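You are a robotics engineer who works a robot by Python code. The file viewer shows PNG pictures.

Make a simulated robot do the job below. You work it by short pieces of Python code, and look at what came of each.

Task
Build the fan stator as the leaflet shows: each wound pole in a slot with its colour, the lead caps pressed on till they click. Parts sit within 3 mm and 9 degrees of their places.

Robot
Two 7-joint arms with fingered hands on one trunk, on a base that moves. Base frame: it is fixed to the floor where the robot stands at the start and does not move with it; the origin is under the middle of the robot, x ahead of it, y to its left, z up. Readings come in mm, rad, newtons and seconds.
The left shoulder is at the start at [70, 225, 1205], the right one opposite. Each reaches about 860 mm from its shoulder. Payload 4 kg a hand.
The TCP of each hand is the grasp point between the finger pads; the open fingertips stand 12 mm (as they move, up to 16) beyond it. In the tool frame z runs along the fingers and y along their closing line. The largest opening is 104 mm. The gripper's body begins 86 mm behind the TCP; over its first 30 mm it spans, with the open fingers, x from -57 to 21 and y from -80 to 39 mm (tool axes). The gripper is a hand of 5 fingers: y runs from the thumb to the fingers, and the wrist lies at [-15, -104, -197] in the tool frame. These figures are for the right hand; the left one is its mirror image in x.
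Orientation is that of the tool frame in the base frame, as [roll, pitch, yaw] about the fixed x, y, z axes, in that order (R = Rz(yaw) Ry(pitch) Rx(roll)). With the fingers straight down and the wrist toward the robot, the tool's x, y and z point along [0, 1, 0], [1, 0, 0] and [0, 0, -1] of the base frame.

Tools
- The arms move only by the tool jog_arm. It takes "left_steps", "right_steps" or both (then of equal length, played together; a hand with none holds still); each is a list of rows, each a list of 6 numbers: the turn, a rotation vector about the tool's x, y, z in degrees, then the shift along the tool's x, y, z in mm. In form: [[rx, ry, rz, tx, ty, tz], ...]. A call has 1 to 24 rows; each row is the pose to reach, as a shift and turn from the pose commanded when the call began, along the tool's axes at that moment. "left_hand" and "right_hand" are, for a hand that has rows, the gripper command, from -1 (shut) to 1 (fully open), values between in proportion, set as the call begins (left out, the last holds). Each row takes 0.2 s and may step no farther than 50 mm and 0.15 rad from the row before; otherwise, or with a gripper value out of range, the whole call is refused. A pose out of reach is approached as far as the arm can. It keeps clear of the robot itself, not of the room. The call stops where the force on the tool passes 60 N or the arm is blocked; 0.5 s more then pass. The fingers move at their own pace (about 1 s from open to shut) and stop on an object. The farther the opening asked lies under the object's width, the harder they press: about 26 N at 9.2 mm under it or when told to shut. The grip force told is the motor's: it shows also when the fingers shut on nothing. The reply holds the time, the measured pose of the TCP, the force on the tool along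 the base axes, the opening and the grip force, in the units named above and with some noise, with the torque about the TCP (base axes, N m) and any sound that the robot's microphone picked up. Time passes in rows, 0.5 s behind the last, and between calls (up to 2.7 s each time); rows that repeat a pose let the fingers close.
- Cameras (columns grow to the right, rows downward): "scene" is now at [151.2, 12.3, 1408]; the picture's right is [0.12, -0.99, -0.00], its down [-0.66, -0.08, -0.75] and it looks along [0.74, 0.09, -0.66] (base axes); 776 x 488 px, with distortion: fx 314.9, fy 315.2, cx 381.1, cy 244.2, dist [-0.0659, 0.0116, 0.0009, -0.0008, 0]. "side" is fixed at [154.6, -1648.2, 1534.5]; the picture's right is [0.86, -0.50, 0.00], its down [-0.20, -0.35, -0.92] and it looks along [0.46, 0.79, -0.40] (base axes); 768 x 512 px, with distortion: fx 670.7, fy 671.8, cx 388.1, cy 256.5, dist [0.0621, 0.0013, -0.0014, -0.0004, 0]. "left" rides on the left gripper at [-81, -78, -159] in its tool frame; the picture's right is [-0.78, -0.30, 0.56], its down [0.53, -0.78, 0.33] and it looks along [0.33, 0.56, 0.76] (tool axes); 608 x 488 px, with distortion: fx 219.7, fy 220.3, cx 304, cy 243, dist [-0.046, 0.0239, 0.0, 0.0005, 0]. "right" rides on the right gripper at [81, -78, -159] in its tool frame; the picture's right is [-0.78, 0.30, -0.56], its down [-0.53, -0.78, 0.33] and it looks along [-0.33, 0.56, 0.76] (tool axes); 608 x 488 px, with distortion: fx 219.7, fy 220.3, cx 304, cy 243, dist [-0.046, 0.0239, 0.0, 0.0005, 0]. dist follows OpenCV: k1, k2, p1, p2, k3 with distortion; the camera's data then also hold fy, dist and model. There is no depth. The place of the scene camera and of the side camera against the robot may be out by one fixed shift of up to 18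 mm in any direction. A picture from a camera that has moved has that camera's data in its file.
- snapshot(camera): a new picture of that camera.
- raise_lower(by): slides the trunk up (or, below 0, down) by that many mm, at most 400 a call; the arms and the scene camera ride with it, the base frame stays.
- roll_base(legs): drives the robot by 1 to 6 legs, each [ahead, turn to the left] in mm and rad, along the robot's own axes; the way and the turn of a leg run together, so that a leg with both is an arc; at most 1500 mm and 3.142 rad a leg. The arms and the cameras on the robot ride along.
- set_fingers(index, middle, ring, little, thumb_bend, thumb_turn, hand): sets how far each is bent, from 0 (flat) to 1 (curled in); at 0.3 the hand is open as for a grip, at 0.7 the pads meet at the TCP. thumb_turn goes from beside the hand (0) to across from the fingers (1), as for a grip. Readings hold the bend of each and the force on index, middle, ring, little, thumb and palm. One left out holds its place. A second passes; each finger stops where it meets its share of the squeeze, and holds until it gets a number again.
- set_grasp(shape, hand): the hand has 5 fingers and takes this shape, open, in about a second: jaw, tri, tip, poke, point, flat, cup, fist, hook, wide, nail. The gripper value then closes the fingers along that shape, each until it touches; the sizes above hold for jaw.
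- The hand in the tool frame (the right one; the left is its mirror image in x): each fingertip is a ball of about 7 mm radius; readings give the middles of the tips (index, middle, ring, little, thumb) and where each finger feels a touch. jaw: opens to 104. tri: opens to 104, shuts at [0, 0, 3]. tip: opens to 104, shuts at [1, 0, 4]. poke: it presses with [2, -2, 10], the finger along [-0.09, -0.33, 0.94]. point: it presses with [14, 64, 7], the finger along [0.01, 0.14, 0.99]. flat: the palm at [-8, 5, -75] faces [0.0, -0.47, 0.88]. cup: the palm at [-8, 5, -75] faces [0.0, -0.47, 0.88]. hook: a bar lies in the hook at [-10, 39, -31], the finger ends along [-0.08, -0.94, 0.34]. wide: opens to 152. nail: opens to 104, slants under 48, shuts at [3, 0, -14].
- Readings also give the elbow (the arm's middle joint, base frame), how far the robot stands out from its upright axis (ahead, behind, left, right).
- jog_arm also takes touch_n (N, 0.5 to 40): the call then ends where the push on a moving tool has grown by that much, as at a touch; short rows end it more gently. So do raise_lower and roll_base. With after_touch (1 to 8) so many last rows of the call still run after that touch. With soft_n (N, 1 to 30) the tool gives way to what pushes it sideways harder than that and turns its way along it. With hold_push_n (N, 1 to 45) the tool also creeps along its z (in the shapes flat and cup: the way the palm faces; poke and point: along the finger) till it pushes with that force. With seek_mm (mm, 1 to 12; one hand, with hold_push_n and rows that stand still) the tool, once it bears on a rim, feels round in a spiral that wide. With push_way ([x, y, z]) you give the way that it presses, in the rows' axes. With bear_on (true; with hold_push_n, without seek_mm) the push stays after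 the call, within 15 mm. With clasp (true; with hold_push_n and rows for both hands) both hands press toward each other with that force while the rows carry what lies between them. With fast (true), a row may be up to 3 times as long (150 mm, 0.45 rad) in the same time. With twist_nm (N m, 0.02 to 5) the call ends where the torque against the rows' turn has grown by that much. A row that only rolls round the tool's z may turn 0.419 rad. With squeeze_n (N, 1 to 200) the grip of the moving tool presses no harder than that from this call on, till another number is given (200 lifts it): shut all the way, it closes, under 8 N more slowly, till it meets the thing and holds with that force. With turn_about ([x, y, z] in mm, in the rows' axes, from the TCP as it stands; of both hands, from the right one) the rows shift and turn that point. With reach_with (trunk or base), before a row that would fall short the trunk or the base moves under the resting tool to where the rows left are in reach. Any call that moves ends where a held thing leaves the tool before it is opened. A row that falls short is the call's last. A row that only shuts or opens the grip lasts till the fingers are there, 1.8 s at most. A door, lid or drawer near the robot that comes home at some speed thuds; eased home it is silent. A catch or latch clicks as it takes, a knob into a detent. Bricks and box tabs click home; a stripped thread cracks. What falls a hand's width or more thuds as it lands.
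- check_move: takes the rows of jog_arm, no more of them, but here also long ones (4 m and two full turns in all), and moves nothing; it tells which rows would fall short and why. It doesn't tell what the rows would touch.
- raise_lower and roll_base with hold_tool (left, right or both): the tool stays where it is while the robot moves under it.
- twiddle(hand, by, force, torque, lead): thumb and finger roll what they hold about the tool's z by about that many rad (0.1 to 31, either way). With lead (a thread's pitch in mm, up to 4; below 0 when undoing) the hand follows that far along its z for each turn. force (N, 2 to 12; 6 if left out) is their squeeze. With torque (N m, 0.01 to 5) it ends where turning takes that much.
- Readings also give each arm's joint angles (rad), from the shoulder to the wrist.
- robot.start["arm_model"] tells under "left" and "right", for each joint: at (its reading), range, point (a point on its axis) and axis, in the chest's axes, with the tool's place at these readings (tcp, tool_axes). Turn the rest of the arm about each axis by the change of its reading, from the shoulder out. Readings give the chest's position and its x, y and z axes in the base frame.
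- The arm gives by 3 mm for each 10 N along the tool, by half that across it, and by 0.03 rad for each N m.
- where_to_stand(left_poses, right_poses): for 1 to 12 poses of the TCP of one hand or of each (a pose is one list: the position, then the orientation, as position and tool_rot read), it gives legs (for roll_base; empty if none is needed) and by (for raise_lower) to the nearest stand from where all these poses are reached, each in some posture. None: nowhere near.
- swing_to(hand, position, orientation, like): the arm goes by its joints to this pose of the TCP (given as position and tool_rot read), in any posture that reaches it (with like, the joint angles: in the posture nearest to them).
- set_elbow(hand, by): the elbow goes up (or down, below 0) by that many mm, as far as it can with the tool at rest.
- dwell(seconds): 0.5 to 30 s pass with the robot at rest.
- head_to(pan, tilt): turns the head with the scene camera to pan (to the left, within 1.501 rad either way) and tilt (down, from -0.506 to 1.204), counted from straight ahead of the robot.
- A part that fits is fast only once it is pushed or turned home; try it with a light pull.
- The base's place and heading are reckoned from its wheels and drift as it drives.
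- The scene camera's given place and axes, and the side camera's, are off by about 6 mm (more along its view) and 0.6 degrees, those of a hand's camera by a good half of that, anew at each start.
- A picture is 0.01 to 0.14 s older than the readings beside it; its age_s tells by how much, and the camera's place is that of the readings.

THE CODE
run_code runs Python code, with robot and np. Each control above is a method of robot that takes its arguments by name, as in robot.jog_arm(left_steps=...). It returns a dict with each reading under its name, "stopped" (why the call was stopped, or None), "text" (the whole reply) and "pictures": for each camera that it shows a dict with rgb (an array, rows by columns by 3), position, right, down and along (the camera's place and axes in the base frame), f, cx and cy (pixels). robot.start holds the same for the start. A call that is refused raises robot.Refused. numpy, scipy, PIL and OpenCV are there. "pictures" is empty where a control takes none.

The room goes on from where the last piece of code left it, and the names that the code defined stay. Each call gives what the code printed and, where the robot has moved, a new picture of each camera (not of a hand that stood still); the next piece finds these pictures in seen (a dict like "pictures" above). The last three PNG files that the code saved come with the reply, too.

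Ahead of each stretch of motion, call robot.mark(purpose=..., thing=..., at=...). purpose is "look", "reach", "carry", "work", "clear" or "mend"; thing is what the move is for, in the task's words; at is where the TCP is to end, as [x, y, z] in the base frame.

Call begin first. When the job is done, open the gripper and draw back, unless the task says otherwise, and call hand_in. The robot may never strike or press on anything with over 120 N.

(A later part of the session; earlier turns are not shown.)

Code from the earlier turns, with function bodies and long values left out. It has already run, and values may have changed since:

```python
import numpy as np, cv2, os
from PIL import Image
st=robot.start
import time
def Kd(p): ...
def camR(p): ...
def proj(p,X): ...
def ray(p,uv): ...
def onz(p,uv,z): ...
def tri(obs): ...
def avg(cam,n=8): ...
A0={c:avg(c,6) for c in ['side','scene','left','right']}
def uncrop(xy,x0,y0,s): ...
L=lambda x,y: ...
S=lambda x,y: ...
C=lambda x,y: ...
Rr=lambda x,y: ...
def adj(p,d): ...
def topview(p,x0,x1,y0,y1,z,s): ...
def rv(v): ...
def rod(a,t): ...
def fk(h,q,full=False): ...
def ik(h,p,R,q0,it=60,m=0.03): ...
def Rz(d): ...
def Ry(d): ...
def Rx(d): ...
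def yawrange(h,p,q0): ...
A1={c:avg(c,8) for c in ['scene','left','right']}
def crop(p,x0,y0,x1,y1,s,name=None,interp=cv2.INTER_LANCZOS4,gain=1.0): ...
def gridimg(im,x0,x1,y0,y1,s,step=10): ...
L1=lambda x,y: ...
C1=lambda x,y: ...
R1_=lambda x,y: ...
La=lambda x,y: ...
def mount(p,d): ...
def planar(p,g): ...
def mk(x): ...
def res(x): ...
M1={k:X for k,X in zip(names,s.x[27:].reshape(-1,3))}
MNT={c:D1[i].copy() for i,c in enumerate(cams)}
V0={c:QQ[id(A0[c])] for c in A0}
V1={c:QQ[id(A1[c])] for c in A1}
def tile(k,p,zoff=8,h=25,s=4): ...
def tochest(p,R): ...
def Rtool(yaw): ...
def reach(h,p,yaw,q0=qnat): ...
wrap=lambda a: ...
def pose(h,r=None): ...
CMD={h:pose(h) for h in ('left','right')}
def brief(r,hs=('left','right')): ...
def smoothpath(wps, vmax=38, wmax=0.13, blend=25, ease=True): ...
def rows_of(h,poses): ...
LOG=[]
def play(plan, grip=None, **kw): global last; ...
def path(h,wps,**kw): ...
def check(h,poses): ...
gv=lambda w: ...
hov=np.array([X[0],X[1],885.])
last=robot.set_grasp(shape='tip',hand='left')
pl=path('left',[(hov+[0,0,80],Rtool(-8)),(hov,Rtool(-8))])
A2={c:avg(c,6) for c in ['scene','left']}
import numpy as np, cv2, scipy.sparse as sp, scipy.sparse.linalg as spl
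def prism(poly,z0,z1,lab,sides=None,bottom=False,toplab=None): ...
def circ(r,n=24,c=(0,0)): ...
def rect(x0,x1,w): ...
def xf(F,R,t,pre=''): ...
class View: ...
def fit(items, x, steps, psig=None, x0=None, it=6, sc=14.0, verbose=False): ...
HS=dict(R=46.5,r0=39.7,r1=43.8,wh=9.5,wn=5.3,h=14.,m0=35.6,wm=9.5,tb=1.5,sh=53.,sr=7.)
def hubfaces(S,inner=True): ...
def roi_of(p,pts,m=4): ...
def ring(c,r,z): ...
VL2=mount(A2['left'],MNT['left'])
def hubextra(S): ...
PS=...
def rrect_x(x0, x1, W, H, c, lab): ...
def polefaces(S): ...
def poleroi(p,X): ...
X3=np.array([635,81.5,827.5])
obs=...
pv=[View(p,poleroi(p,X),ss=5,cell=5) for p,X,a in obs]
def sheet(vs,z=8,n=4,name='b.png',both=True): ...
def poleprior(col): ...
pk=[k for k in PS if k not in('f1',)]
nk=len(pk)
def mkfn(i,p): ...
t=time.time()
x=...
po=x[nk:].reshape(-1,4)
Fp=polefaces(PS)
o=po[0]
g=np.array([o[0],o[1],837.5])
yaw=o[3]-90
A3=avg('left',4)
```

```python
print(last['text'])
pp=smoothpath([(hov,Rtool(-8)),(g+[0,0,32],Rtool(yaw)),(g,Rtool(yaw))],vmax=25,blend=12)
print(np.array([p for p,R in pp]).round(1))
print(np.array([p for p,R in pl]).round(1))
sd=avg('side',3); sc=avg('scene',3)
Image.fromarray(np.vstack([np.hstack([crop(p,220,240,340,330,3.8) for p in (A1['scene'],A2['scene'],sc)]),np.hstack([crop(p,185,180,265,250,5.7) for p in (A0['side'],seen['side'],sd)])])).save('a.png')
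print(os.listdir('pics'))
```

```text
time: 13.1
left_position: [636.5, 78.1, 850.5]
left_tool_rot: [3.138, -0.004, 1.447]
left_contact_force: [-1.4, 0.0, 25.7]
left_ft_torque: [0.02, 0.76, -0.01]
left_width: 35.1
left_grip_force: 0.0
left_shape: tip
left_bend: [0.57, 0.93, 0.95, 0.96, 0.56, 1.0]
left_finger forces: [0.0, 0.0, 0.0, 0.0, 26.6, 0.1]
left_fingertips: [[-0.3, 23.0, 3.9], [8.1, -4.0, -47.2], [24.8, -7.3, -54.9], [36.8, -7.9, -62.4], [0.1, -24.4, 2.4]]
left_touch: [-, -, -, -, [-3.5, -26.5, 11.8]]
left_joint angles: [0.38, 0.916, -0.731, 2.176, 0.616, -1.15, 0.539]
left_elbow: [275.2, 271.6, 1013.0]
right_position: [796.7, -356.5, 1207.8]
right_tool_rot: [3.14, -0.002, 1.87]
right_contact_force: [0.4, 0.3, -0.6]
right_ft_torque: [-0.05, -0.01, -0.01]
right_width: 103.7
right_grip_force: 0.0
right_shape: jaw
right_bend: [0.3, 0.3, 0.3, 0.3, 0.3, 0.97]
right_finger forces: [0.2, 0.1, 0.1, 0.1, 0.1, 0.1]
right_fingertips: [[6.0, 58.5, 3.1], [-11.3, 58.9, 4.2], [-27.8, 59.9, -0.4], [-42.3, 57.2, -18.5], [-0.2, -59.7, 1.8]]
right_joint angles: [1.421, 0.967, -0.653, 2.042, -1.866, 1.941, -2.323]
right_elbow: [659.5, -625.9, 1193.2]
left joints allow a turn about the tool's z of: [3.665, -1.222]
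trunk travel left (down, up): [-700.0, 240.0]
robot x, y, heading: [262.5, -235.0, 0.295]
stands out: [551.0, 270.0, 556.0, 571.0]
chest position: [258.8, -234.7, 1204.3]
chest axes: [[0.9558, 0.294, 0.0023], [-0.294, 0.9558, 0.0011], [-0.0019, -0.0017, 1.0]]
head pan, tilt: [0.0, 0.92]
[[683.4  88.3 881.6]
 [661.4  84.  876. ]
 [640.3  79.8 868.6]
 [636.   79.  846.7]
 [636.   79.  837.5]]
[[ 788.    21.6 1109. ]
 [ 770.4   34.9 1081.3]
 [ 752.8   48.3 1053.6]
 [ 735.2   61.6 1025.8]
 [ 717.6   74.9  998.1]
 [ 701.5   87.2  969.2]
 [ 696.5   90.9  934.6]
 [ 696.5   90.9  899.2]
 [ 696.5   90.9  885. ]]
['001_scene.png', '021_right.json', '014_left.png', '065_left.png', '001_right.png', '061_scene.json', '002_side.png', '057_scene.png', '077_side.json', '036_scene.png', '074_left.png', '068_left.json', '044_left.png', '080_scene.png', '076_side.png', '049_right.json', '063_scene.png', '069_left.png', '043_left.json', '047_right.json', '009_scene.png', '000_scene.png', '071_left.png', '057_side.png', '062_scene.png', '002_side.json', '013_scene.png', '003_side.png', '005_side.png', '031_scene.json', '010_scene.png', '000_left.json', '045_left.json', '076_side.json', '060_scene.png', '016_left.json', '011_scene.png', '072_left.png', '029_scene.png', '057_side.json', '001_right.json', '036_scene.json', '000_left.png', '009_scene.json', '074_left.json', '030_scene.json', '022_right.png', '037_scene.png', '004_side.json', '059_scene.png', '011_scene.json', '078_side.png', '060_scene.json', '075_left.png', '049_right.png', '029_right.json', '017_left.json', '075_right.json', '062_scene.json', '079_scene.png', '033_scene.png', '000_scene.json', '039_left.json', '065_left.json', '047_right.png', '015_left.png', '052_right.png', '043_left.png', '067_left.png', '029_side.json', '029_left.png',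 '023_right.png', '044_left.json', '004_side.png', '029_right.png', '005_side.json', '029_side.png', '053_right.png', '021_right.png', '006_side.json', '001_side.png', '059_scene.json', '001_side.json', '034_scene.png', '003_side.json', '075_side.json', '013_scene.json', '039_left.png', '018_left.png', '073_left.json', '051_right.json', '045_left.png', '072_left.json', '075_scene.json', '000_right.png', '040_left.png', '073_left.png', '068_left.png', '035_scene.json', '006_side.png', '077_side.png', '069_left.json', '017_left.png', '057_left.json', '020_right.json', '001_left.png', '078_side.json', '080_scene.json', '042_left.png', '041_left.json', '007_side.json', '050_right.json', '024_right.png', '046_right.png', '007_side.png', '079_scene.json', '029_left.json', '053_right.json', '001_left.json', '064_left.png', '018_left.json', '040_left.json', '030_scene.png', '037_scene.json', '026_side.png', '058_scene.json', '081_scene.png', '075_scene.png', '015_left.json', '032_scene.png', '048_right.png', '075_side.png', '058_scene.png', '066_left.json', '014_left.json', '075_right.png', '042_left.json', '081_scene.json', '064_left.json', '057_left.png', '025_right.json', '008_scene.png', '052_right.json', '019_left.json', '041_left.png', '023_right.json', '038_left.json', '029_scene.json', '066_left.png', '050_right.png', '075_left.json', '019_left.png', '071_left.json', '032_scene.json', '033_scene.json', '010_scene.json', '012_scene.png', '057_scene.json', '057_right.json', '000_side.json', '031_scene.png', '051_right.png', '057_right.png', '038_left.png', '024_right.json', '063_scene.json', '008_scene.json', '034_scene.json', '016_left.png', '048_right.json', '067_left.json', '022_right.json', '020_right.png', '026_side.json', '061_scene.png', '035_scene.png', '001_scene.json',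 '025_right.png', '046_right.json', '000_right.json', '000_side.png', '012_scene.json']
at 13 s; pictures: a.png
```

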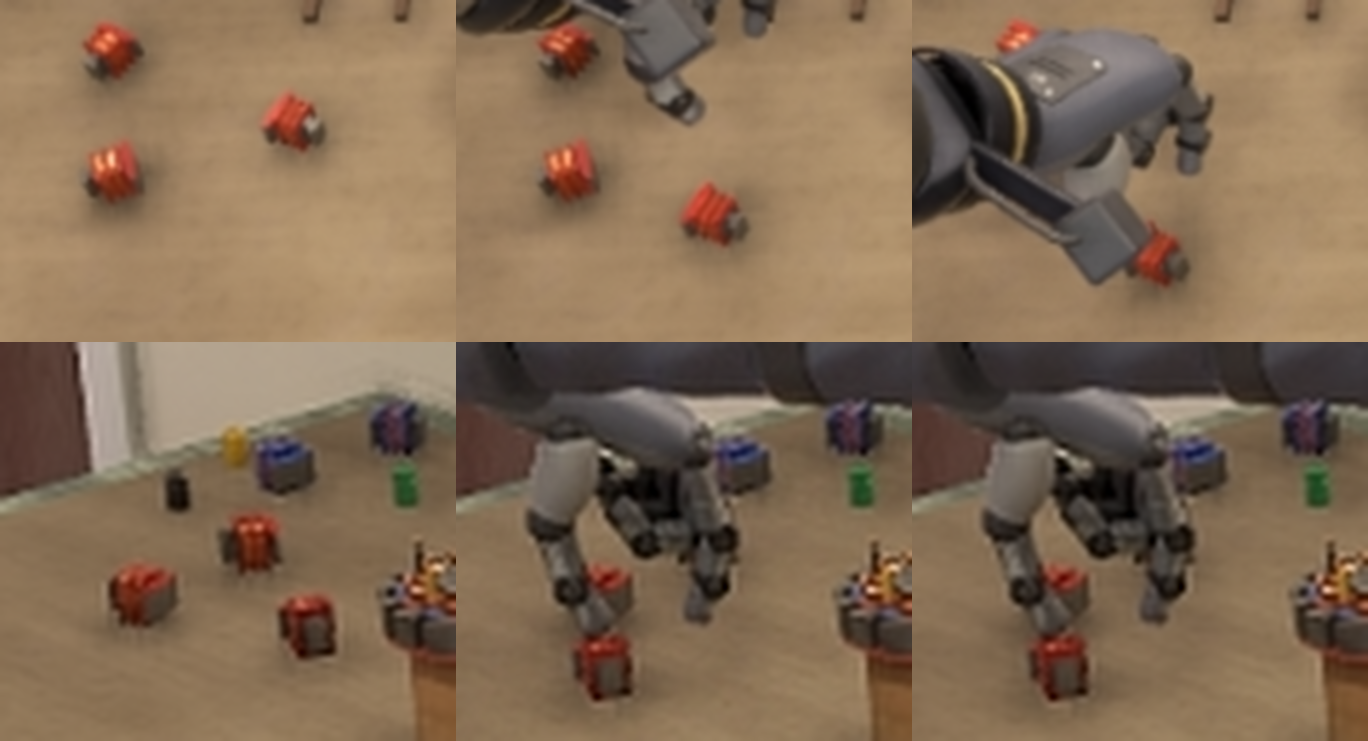

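```python
def polymask(p,polys):
    m=np.ones(p['rgb'].shape[:2],np.uint8)
    for q in polys: cv2.fillPoly(m,[np.round(q).astype(np.int32)],0)
    return m
def fitpole(p,X,a,col,mask=None,zs=.3,multi=True,it=7):
    v=View(p,poleroi(p,X),ss=4,cell=5,mask=mask); pr=poleprior(col)
    fn=lambda x:(xf(Fp,Rz(x[3]),x[:3]),camR(p),p['position'])
    o=np.r_[X,a]
    if multi:
        u=np.array([np.cos(np.radians(a)),np.sin(np.radians(a))]); w=np.array([-u[1],u[0]]); best=[]
        for du in (-4.5,-3,-1.5,0,1.5,3,4.5):
            for dw in (-3,-1.5,0,1.5,3):
                for da in (-8,0,8):
                    q=o+np.r_[du*u+dw*w,0,da]; v.solve(v.render(*fn(q)),pr,25); best.append((v.cost,tuple(q)))
        o=np.array(min(best)[1])
    o,Hm=fit([(v,fn,[0,1,2,3],pr)],o,[.25,.25,.25,1.],[10,10,zs,30],it=it,sc=18)
    return o,v
VL3=mount(A3,MNT['left'])
m=polymask(A3,[[uncrop(q,240,225,8) for q in [(400,690),(530,660),(620,615),(690,650),(705,720),(665,800),(660,850),(480,900),(400,900)]]])
X=onz(VL3,uncrop((735,720),240,225,8),827.5)[0]; print(X)
o,v=fitpole(VL3,X,83,'R',m); print(o,v.cost); sheet([v],n=2,name='a.png')
g=np.array([o[0],o[1],837.5]); yaw=o[3]-90
robot.mark(purpose='mend',thing='red wound pole',at=[float(g[0]),float(g[1]),862.0])
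p0=CMD['left'][0]
play({'left':[(np.r_[p0[:2],855],Rtool(yaw)),(np.r_[p0[:2],866],Rtool(yaw)),(np.r_[(p0[:2]+g[:2])/2,867],Rtool(yaw)),(np.r_[g[:2],864],Rtool(yaw)),(np.r_[g[:2],862],Rtool(yaw))]}); brief(last,['left'])
A4=avg('left',4); crop(A4,240,225,370,345,8,'b.png',gain=1.3)
```

```text
[610.63145658  80.91449676 827.5       ]
[612.16732494  76.38710561 827.50086703  82.2394984 ] 0.0587302378713504
left [612.3  77.9 863.2] yaw -7.9 z-axis [-0.002 -0.003 -1.   ] F [-0.6, 0.7, -0.2] T [0.03, 0.0, -0.01] w 32.8 g 0.0
  > left joints allow a turn about the tool's z of: [3.84, -1.047]
at 14 s; pictures: scene, left, side, a.png, b.png
```

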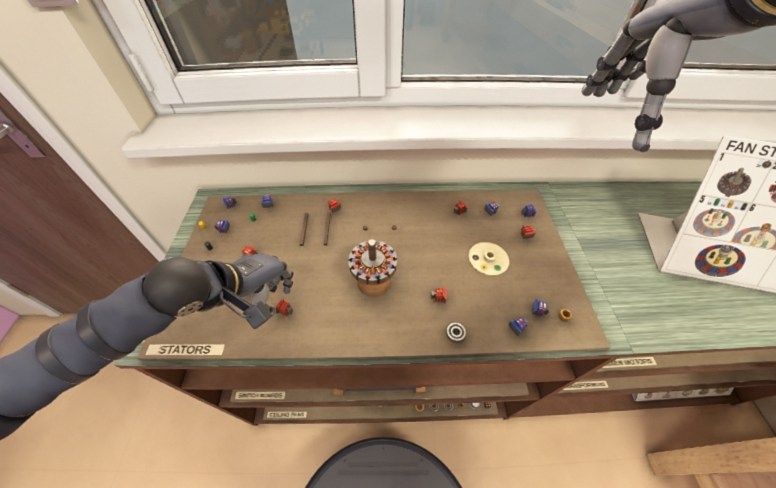

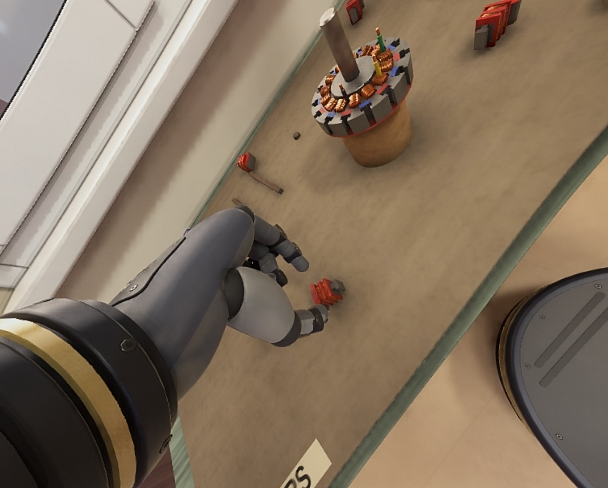

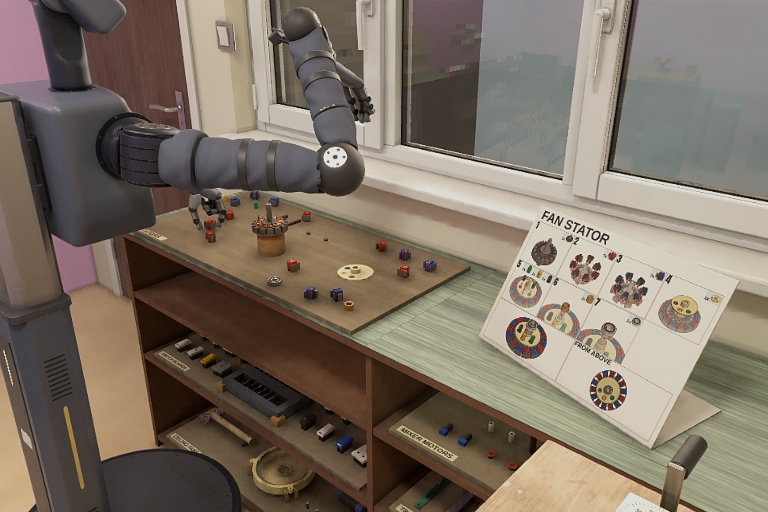

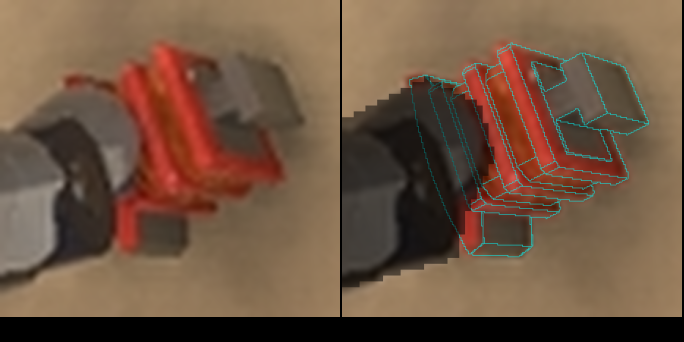

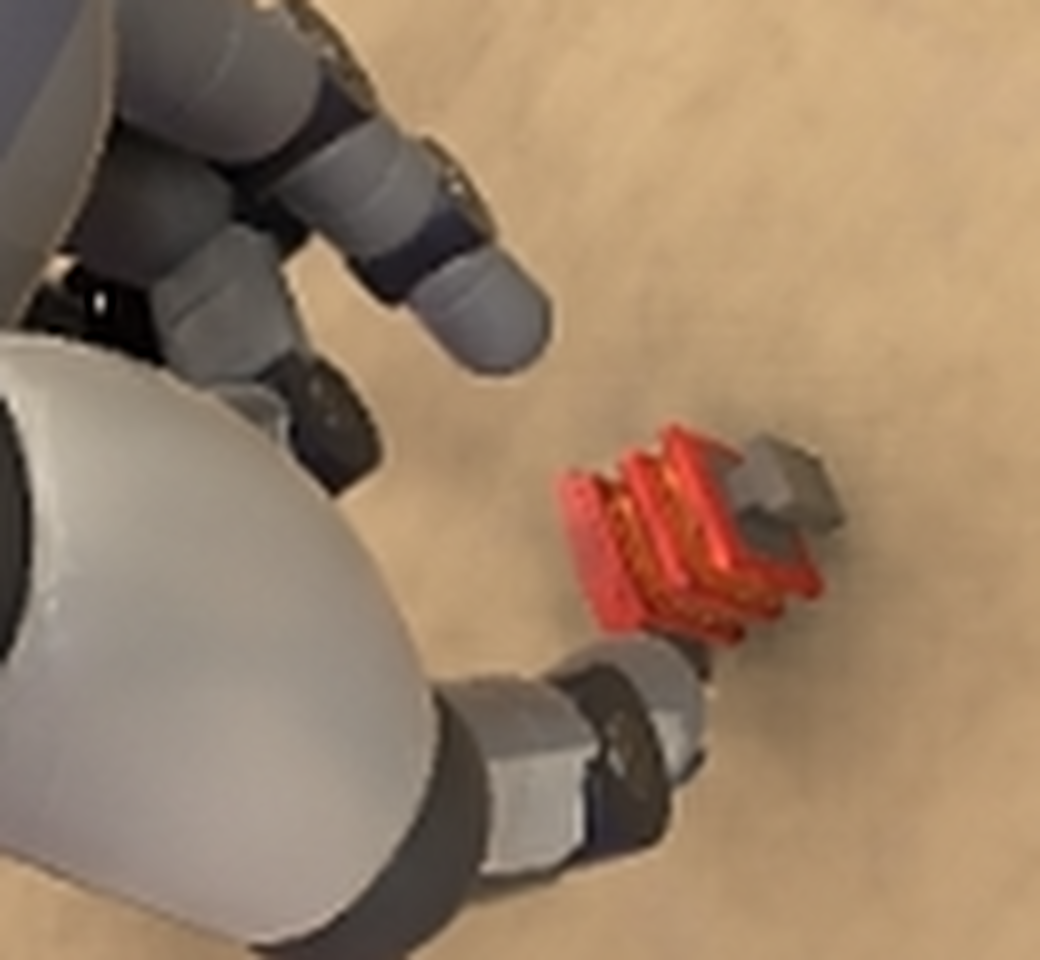

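```python
def fmask(p,h,r=None,grow=1.3):
    r=r or last; P,R=pose(h,r); T=np.array(r[h+'_fingertips']); m=np.ones(p['rgb'].shape[:2],np.uint8); sx=1 if h=='right' else -1
    def cap(a,b,ra,rb):
        for t in np.linspace(0,1,8):
            X=P+R@(a+(b-a)*t); c=proj(p,X)[0]; d=(X-p['position'])@p['along']; rr=(ra+(rb-ra)*t)*p['f']/d+grow
            cv2.circle(m,(int(c[0]*16),int(c[1]*16)),int(rr*16),0,-1,cv2.LINE_8,4)
    th=T[4]; ix=T[0]
    j=th+np.array([0,-9,-17.]); cap(th,j,7.3,9.5); cap(j,np.array([0,(th[1]-42)/2-6,-50.]),9.5,11)
    j=ix+np.array([0,8,-16.]); cap(ix,j,7.,8.5); cap(j,np.array([sx*5,(ix[1]+50)/2,-45.]),8.5,10)
    return m
VL4=mount(A4,MNT['left']); m=fmask(VL4,'left')
q=dict(A4); q['rgb']=A4['rgb']*(0.6+0.4*m[...,None]); crop(q,240,225,370,345,8,'b.png',gain=1.3)
o,v=fitpole(VL4,o[:3],o[3],'R',m); print(o,v.cost); sheet([v],n=2,name='a.png')
```

```text
[610.48987572  77.26134095 827.48666847  83.47669088] 0.06955296456078512
at 14 s; pictures: b.png, a.png
```

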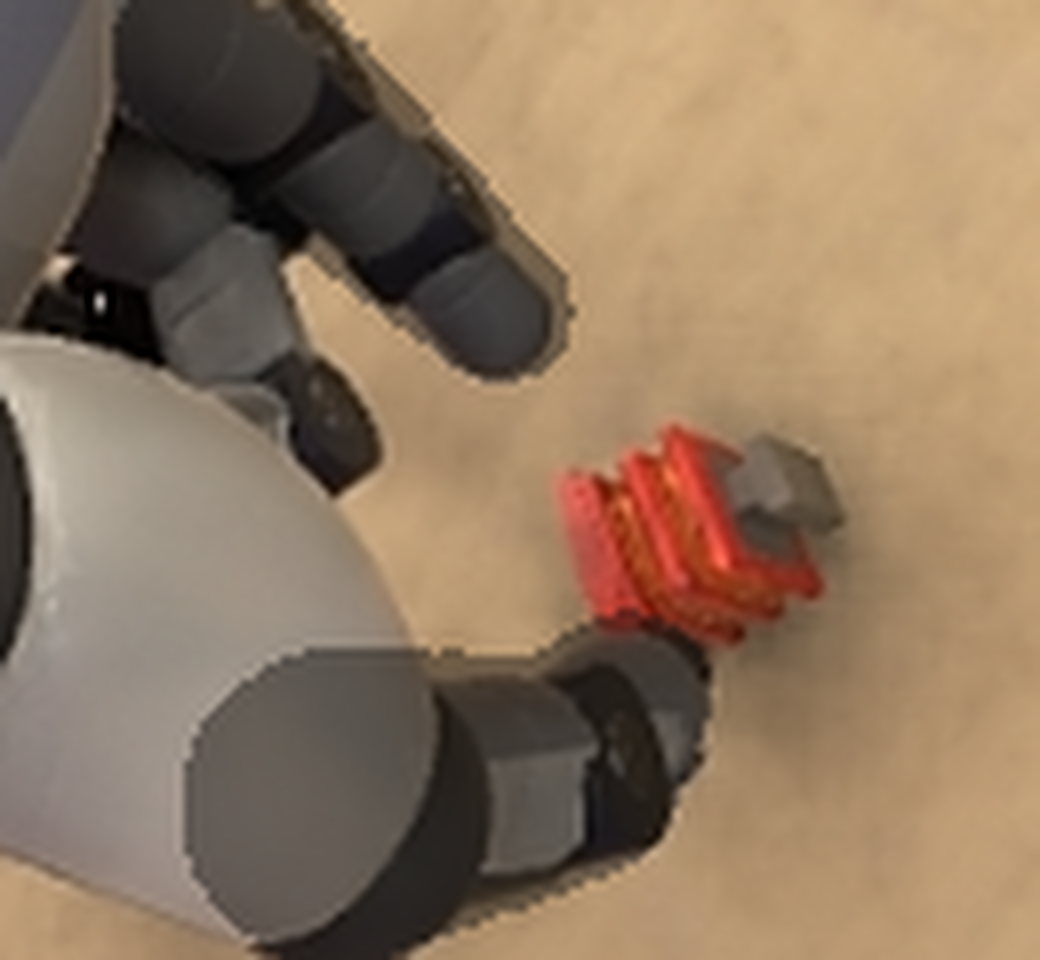

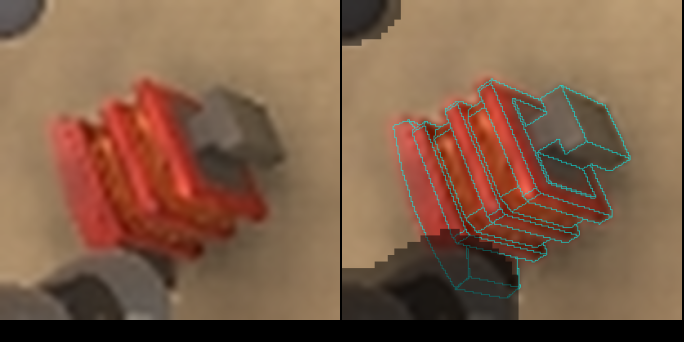

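```python
g=np.array([o[0],o[1],837.]); yaw=o[3]-90
robot.mark(purpose='reach',thing='red wound pole',at=g.tolist())
play({'left':path('left',[(g,Rtool(yaw))],vmax=10)},touch_n=4); brief(last,['left']); print(last['left_fingertips'],last['time'])
A5=avg('left',3); VL5=mount(A5,MNT['left']); o5,v=fitpole(VL5,o[:3],o[3],'R',fmask(VL5,'left'),multi=False); print(o5,v.cost)
P,R=pose('left'); rel=R.T@(o5[:3]-P); print('in tool',rel)
if not last['stopped'] and np.hypot(*rel[:2])<3:
    play({'left':[CMD['left']]},{'left':-1},squeeze_n=16); brief(last,['left']); print(last['left_fingertips'],last['left_finger forces'],last.get('left_touch'),last['time'])
    A6=avg('left',3); VL6=mount(A6,MNT['left']); o6,v6=fitpole(VL6,o5[:3],o5[3],'R',fmask(VL6,'left'),multi=False); print(o6,v6.cost); sheet([v,v6],n=4,name='a.png')
    crop(A6,260,240,350,330,10,'b.png',gain=1.3)
```

```text
left [612.7  77.4 835.9] yaw -6.3 z-axis [-0.002 -0.001 -1.   ] F [-0.8, -0.1, -0.5] T [0.0, -0.02, -0.02] w 32.8 g 0.1
  > left joints allow a turn about the tool's z of: [3.84, -1.571]
[[-0.3, 23.0, 3.9], [8.1, -4.0, -47.2], [24.8, -7.3, -54.9], [36.8, -7.9, -62.4], [0.4, -24.9, 3.4]] 16.0
[610.44405857  75.9523328  827.39572543  83.46096688] 0.10734726044029957
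in tool [-1.67972447 -2.06849089  8.50926373]
left [612.5  77.7 835.9] yaw -6.3 z-axis [-0.002 -0.001 -1.   ] F [0.0, 0.0, 0.3] T [-0.01, 0.0, 0.04] w 15.4 g 15.5
  > left joints allow a turn about the tool's z of: [3.84, -1.571]
[[-2.3, 14.6, 4.5], [8.1, -1.9, -52.9], [25.5, -7.3, -61.0], [36.1, -8.3, -65.6], [0.7, -13.8, 2.2]] [15.1, 0.0, 0.0, 0.0, 15.0, 0.0] [[-1.1, 10.4, 4.3], None, None, None, [-0.8, -9.2, 3.1]] 17.5
[609.22517624  75.71010118 827.38552246  77.68751911] 0.08357728459789722
at 18 s; pictures: scene, left, side, a.png, b.png
```

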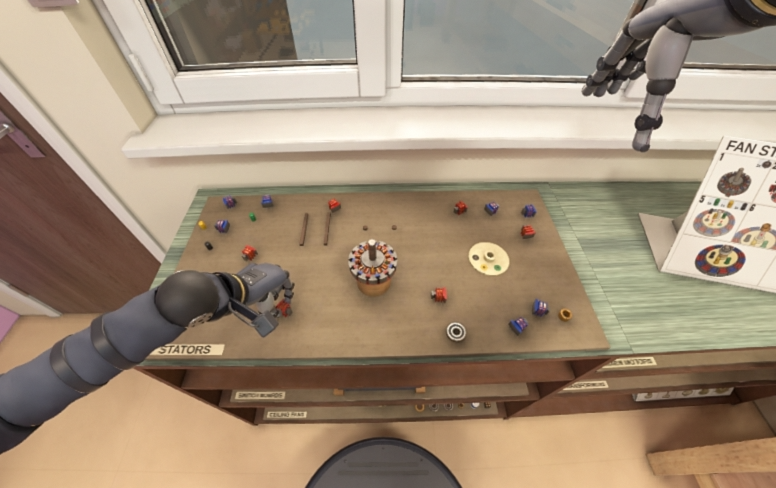

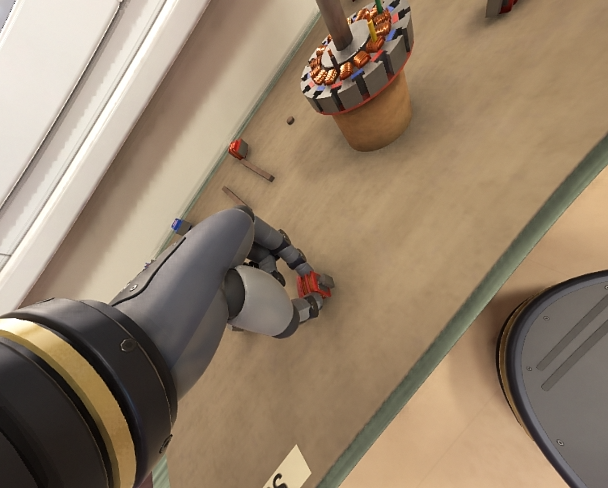

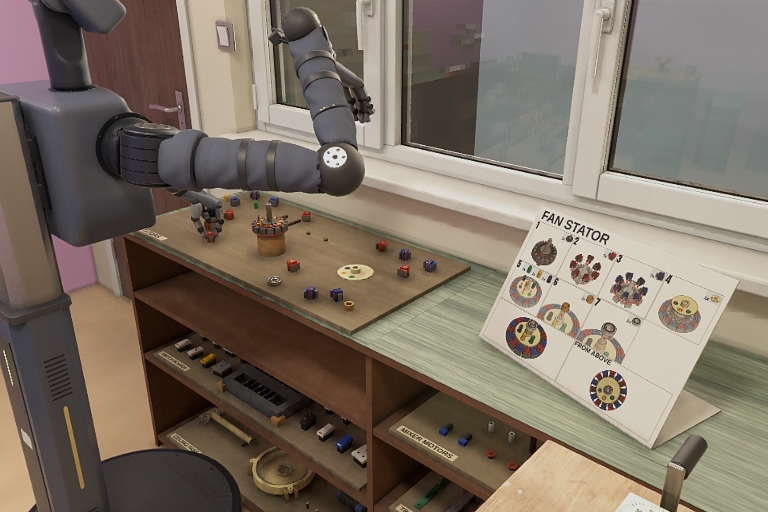

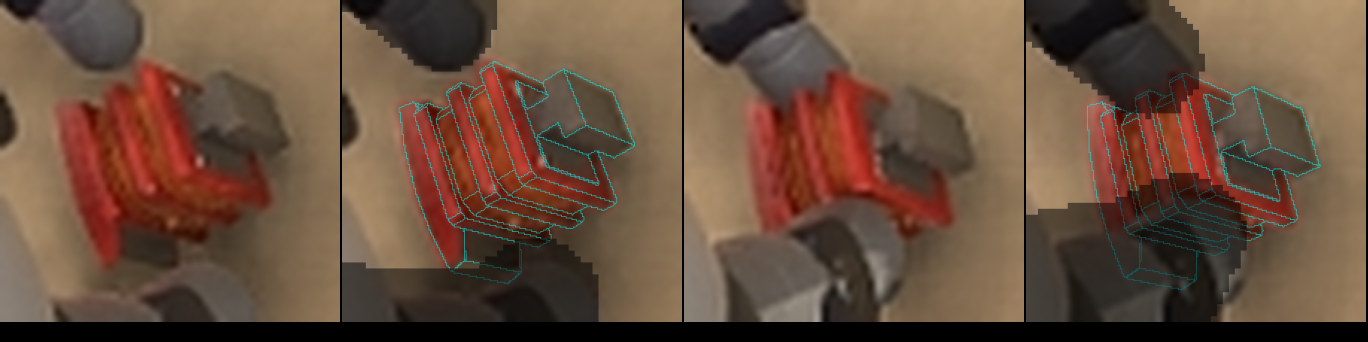

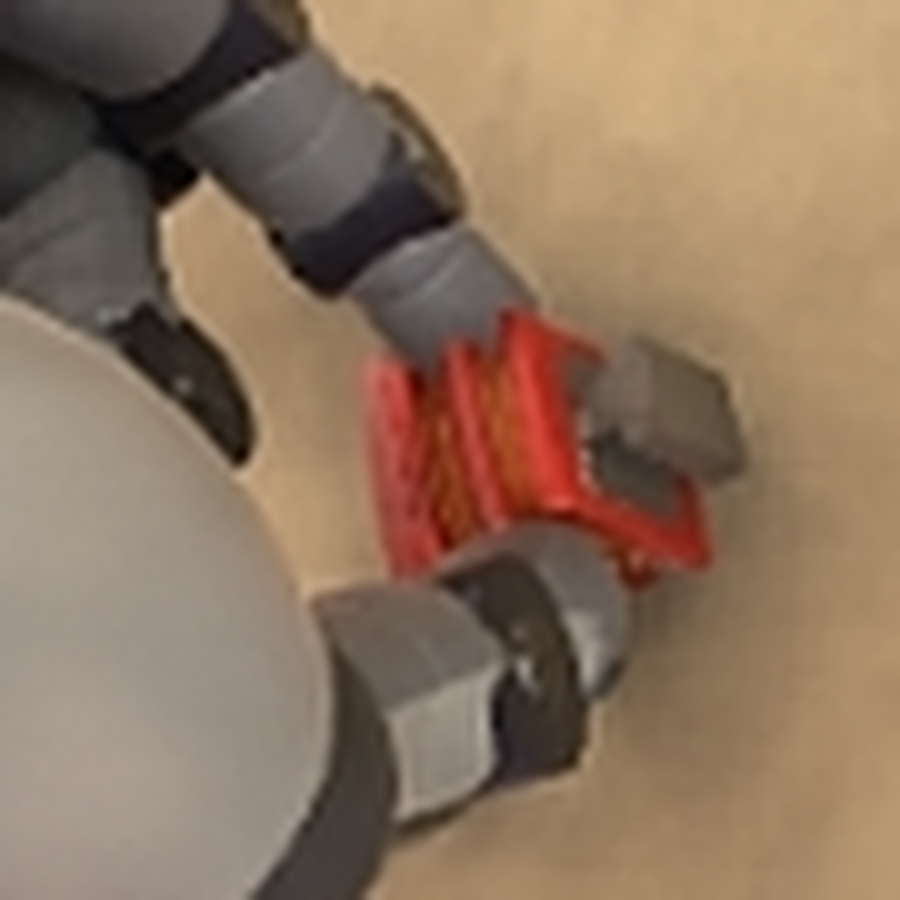

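```python
hub=np.array([728.3,-71.3,893.2,5.15]); RP=55.1
def slot(k): 
    a=hub[3]+k*360/14; return hub[:2]+RP*np.array([np.cos(np.radians(a)),np.sin(np.radians(a))]),a
xy,a=slot(3); t=np.r_[xy,924.]
robot.mark(purpose='carry',thing='red wound pole',at=[*map(float,xy),895.0])
p0=CMD['left'][0]
play({'left':path('left',[(p0+[0,0,45],CMD['left'][1]),(t+[-40,35,10],Rtool(a-84)),(t,Rtool(a-84))],vmax=28,blend=20)}); brief(last,['left']); print(last['left_fingertips'],last['left_finger forces'],last.get('left_touch'))
ps_=[robot.snapshot(camera='left')['pictures']['left'] for i in range(5)]
print(np.array([np.r_[p['position'],p['along']] for p in ps_]))
A7=avg('left',4); crop(A7,250,200,420,350,7,'a.png',gain=1.2)
```

```text
left [735.8 -15.3 922.4] yaw -1.6 z-axis [ 0.004 -0.001 -1.   ] F [0.5, 0.3, -1.4] T [0.0, -0.01, -0.01] w 15.2 g 15.7
  > left joints allow a turn about the tool's z of: [3.665, -0.698]
[[-1.2, 14.5, 3.9], [8.6, -1.7, -58.7], [24.6, -5.4, -66.1], [36.3, -4.8, -70.8], [-0.3, -14.1, 3.2]] [15.0, 0.1, 0.0, 0.1, 15.1, 0.0] [[-0.1, 10.9, 4.2], None, None, None, [0.1, -8.8, 2.6]]
[[ 6.5330e+02 -9.3400e+01  1.0804e+03  5.6730e-01  3.1880e-01 -7.5940e-01]
 [ 6.5330e+02 -9.3400e+01  1.0804e+03  5.6730e-01  3.1880e-01 -7.5940e-01]
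 [ 6.5330e+02 -9.3400e+01  1.0804e+03  5.6730e-01  3.1880e-01 -7.5940e-01]
 [ 6.5330e+02 -9.3400e+01  1.0804e+03  5.6730e-01  3.1880e-01 -7.5940e-01]
 [ 6.5330e+02 -9.3400e+01  1.0804e+03  5.6730e-01  3.1880e-01 -7.5940e-01]]
at 20 s; pictures: scene, left, side, a.png
```

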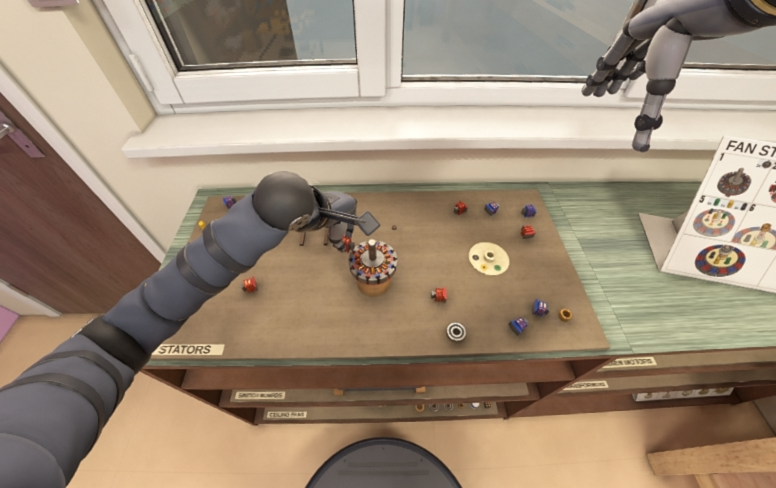

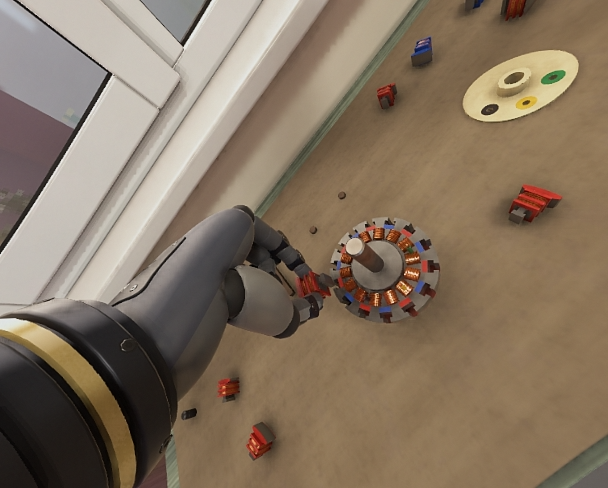

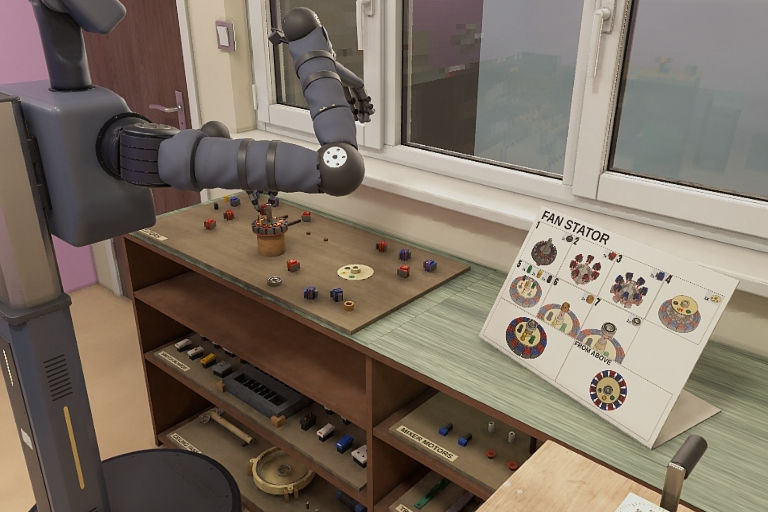

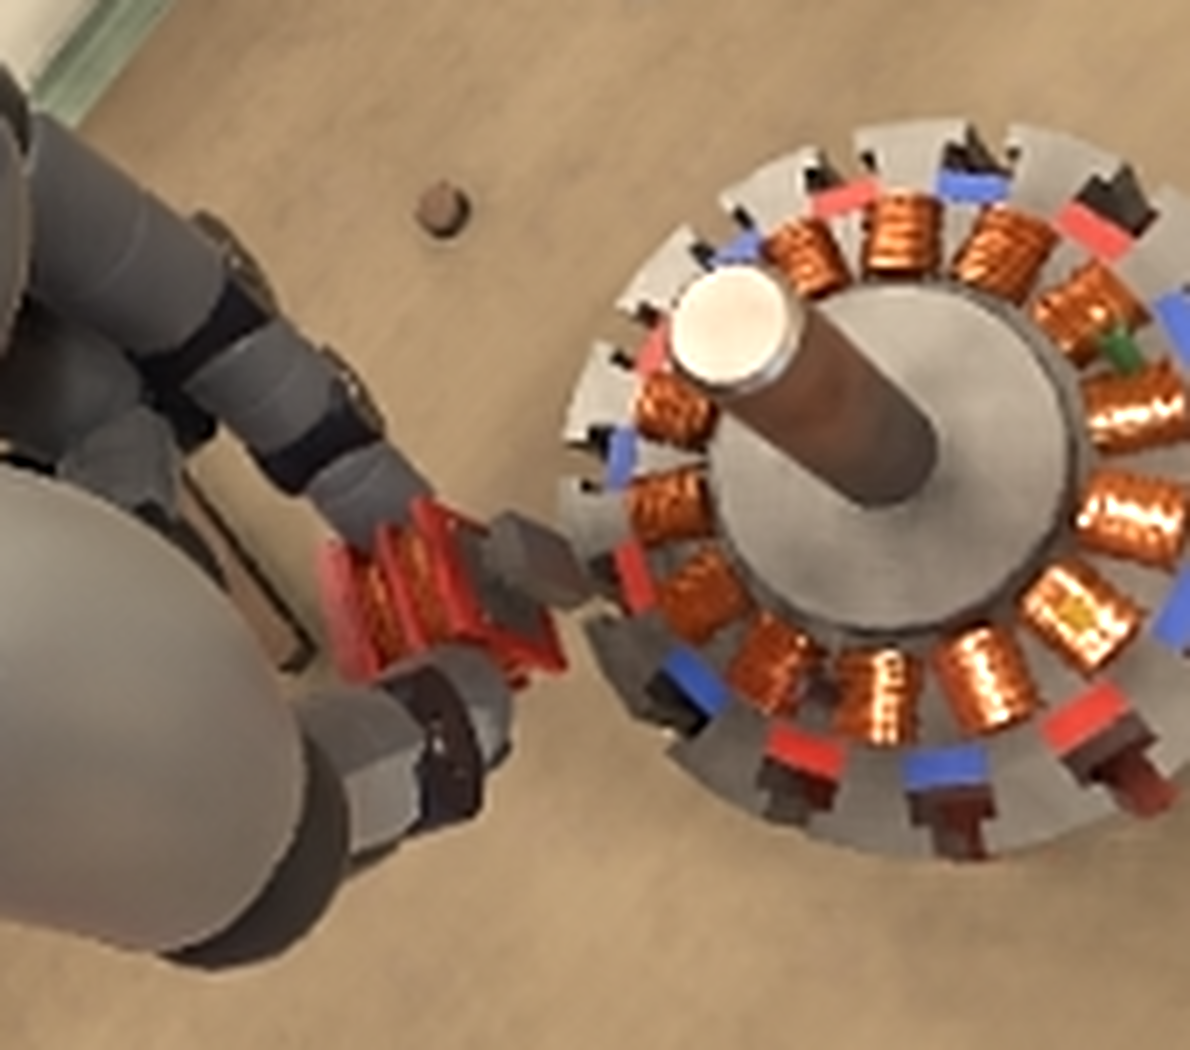

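```python
print(list(last['pictures']))
for nm,p,r in (('start',st['pictures']['left'],st),('startR',st['pictures']['right'],st),('A2',A2['left'],LOG[0]),('A3',A3,LOG[1]),('A4',A4,LOG[2]),('A5',A5,LOG[3]),('A6',A6,LOG[4]),('A7',A7,LOG[5]),('seen',seen['left'],LOG[5]))+((('last',last['pictures']['left'],LOG[5]),) if last['pictures'] else ()):
    P,R=pose('right' if nm=='startR' else 'left',r); print(nm,(R.T@(p['position']-P)).round(2),(R.T@camR(p)).T.ravel().round(4))
S0=1.012
for k in ('R','r0','r1','wh','wn','h','m0','wm','tb'): HS[k]=float(HS[k])*S0
print(HS)
Fh=hubfaces(HS)+hubextra(HS)
def hubR(o): return rv(np.radians([o[4],o[5],0]))@Rz(o[3])
def fithub(p,o=None,mask=None,extra=(),it=7,ss=3,search=True):
    o=np.r_[hub,0,0] if o is None else np.array(o,float)
    v=View(p,roi_of(p,np.vstack([ring(o,48,o[2]),ring(o,48,o[2]-19)])),ss=ss,mask=mask)
    fn=lambda x:(xf(Fh,hubR(x),x[:3])+list(extra),camR(p),p['position'])
    o,Hm=fit([(v,fn,list(range(6)),None)],o,[.3,.3,.35,.35,.5,.5],[30,30,30,10,5,5],it=it)
    return o,Hm,v
HOBS=[]
def addhub(h,raw,mask=None,extra=(),**kw):
    p=mount(raw,MNT[h]); o,Hm,v=fithub(p,mask=mask,extra=extra,**kw)
    strip=lambda q:{k:v for k,v in q.items() if k!='rgb'}
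    HOBS.append(dict(h=h,raw=strip(raw),p=strip(p),o=o,H=Hm)); print(h,o.round(2),round(v.cost,3),np.sqrt(np.diag(np.linalg.inv(Hm))).round(2)); return v
VL7=mount(A7,MNT['left']); P,R=pose('left')
blk=xf(prism(rect(-18,17,24),-15,15,'X','X',toplab='X'),Rz(80),P+[0,0,-9])
vv=[addhub('left',A1['left']),addhub('left',A2['left']),addhub('left',A3),addhub('left',A4),addhub('left',A5),addhub('left',A7,fmask(VL7,'left'),blk),addhub('right',A1['right'],it=12)]
sheet(vv,name='a.png',both=False)
```

```text
[]
start [ -81.07  -78.72 -159.51] [-0.7773 -0.2975  0.5544  0.5343 -0.7773  0.3321  0.3321  0.5543  0.7632]
startR [  81.39  -78.16 -158.78] [-0.7769  0.2959 -0.5557 -0.5344 -0.7765  0.3337 -0.3328  0.5563  0.7615]
A2 [ -81.51  -79.19 -157.16] [-0.7762 -0.2945  0.5574  0.5335 -0.7779  0.332   0.3358  0.5551  0.761 ]
A3 [ -80.36  -79.34 -157.91] [-0.7755 -0.2977  0.5568  0.5358 -0.7768  0.3309  0.334   0.5549  0.7619]
A4 [ -81.7   -80.76 -157.93] [-0.7752 -0.2947  0.5588  0.5353 -0.7762  0.3331  0.3356  0.5574  0.7594]
A5 [ -80.66  -81.75 -157.79] [-0.7775 -0.296   0.5549  0.5345 -0.776   0.3348  0.3316  0.5569  0.7615]
A6 [ -80.76  -81.74 -157.69] [-0.7771 -0.2959  0.5554  0.5347 -0.7759  0.3348  0.3319  0.5572  0.7612]
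A7 [ -80.6   -79.65 -158.21] [-0.7741 -0.2977  0.5587  0.5367 -0.7767  0.3298  0.3357  0.5551  0.761 ]
seen [ -80.6   -79.65 -158.21] [-0.7741 -0.2977  0.5587  0.5367 -0.7767  0.3298  0.3357  0.5551  0.761 ]
{'R': 47.058, 'r0': 39.39142601596572, 'r1': 43.47557183758505, 'wh': 9.726483878942043, 'wn': 5.47092419367896, 'h': 15.655236786080193, 'm0': 35.3393233628391, 'wm': 9.537932047870413, 'tb': 2.533263320575684, 'sh': 53.0, 'sr': 7.0}
left [ 7.2854e+02 -7.1270e+01  8.9488e+02  5.1100e+00  3.4000e-01 -2.8000e-01] 0.128 [0.05 0.05 0.25 0.07 0.29 0.3 ]
left [ 7.2863e+02 -7.2190e+01  8.9343e+02  5.2400e+00  3.9000e-01 -0.0000e+00] 0.161 [0.05 0.04 0.06 0.03 0.05 0.06]
left [ 7.2932e+02 -7.1760e+01  8.9457e+02  5.1100e+00  3.5000e-01 -5.0000e-02] 0.268 [0.07 0.04 0.05 0.05 0.04 0.04]
left [ 7.2783e+02 -7.1330e+01  8.9579e+02  5.2000e+00  2.7000e-01 -1.0000e-01] 0.283 [0.08 0.05 0.06 0.06 0.05 0.06]
left [ 7.2865e+02 -7.1660e+01  8.9389e+02  5.2100e+00  2.2000e-01 -9.0000e-02] 0.33 [0.09 0.04 0.05 0.06 0.04 0.05]
left [ 7.2852e+02 -7.0940e+01  8.9451e+02  5.1300e+00  4.0000e-01 -2.1000e-01] 0.135 [0.04 0.03 0.1  0.04 0.12 0.12]
right [ 7.2912e+02 -7.1120e+01  8.9405e+02  4.7500e+00  5.0000e-02  1.9000e-01] 0.11 [0.05 0.13 0.24 0.08 0.19 0.21]
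at 20 s; pictures: a.png
```

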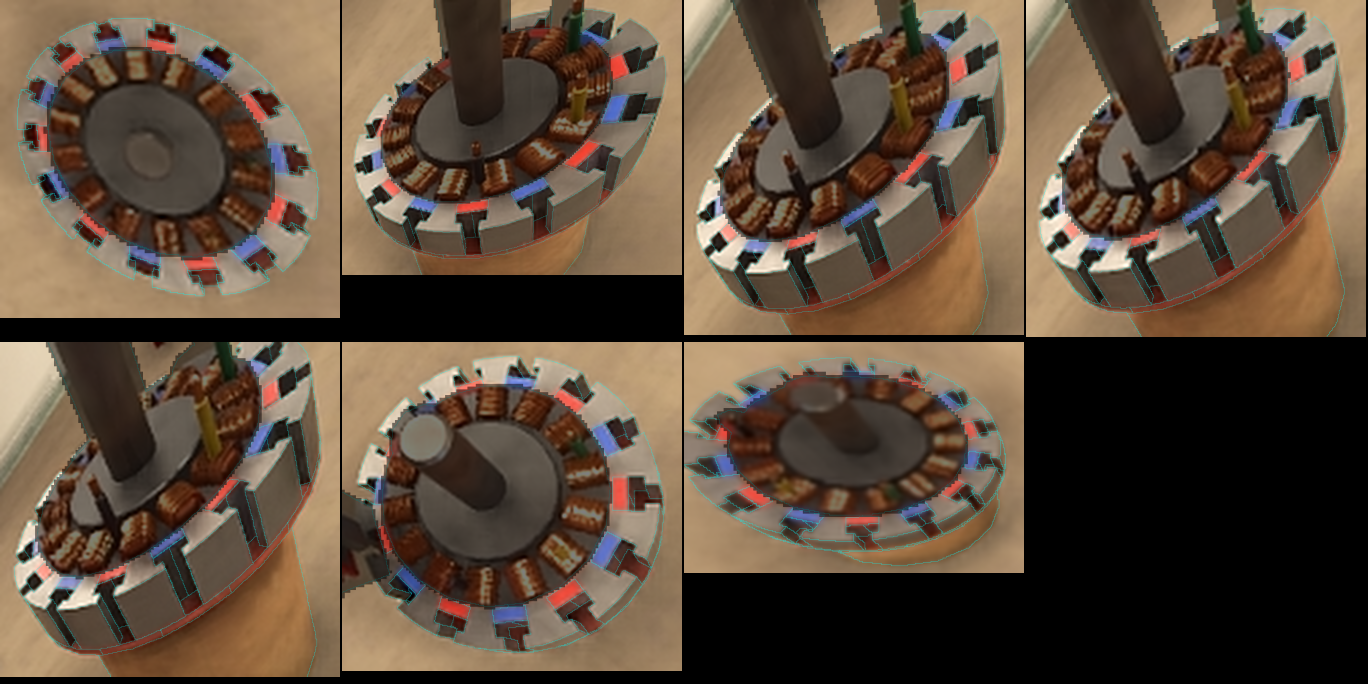

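```python
def camfromhub(ob):
    # camera (true frame = nominal hub) from a hub observation
    p=ob['p']; o=ob['o']; Rg=Rz(hub[3])@hubR(o).T; q=dict(p)
    q['position']=Rg@(p['position']-o[:3])+hub[:3]; q['right'],q['down'],q['along']=(Rg@camR(p)).T; return q
hub=np.array([728.6,-71.5,894.2,5.15])
C2,C3,C4,C5,C7=[dict(camfromhub(HOBS[i]),rgb=a['rgb']) for i,a in zip((1,2,3,4,5),(A2['left'],A3,A4,A5,A7))]
m3=fmask(VL3,'left',LOG[1]); m4=fmask(VL4,'left',LOG[2]); m5=fmask(VL5,'left',LOG[3])
ob=[(C2,po[0],None),(C2,po[1],None),(C3,np.r_[612.2,76.4,827.5,82.2],m3),(C4,np.r_[o[:3],83.4],m4),(C5,o5,m5),(V1['left'],po[2],None)]
pv2=[];po2=[]
for p,q,m in ob:
    oo,v=fitpole(p,np.r_[q[:2],826.],q[3],'R',m,zs=3.); print(oo.round(2),v.cost); pv2.append(v); po2.append(oo)
PS['cap']=.3; PS['ts']=.3
pk=[k for k in PS if k not in('f1','cap','ts')]; nk=len(pk)
for q in po2: q[2]=826.
x=np.r_[[PS[k] for k in pk],np.ravel(po2)]
x,Hm=fit([(v,mkfn(i,v.p),list(range(nk))+list(range(nk+4*i,nk+4*i+4)),poleprior('R')) for i,v in enumerate(pv2)],x,np.r_[np.full(nk,.25),np.tile([.25,.25,.25,1],6)],np.r_[np.full(nk,1.),np.tile([10,10,.1,20],6)],it=9,sc=18)
print({k:round(float(v),2) for k,v in zip(pk,x[:nk])}); print(x[nk:].reshape(-1,4).round(2))
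PS2=dict(PS); PS2.update(zip(pk,x[:nk])); PS2['f1']=-PS2['f0']
sheet(pv2)
crop(A5,310,265,345,300,28,'a.png',gain=1.5)
```

```text
[636.22  79.48 826.91  83.09] 0.06613078452307632
[636.87 171.19 826.67 -48.25] 0.13345028087950744
[611.62  76.61 825.22  82.68] 0.05268372854273227
[611.02  76.73 825.88  83.31] 0.0705839069228451
[611.21  76.61 825.87  83.42] 0.08560286999596312
[ 728.48 -209.43  826.55  -74.46] 0.09439168668121917
{'t0': -15.63, 't1': -11.82, 'wh': 9.4, 'wn': 4.05, 'hc': 16.1, 'f0': -7.53, 'tf': 2.37, 'W': 18.9, 'H': 25.67, 'Ww': 17.11, 'Hw': 22.93, 's0': 9.87, 's1': 14.04, 's2': 12.53, 'Ws': 27.49, 'ws': 14.18}
[[ 636.3    79.7   826.     83.14]
 [ 636.95  171.54  826.01  -48.26]
 [ 611.38   76.32  826.     82.33]
 [ 610.93   76.69  826.     83.06]
 [ 611.06   76.49  825.99   83.25]
 [ 728.55 -209.56  826.02  -74.16]]
at 20 s; pictures: b.png, a.png
```

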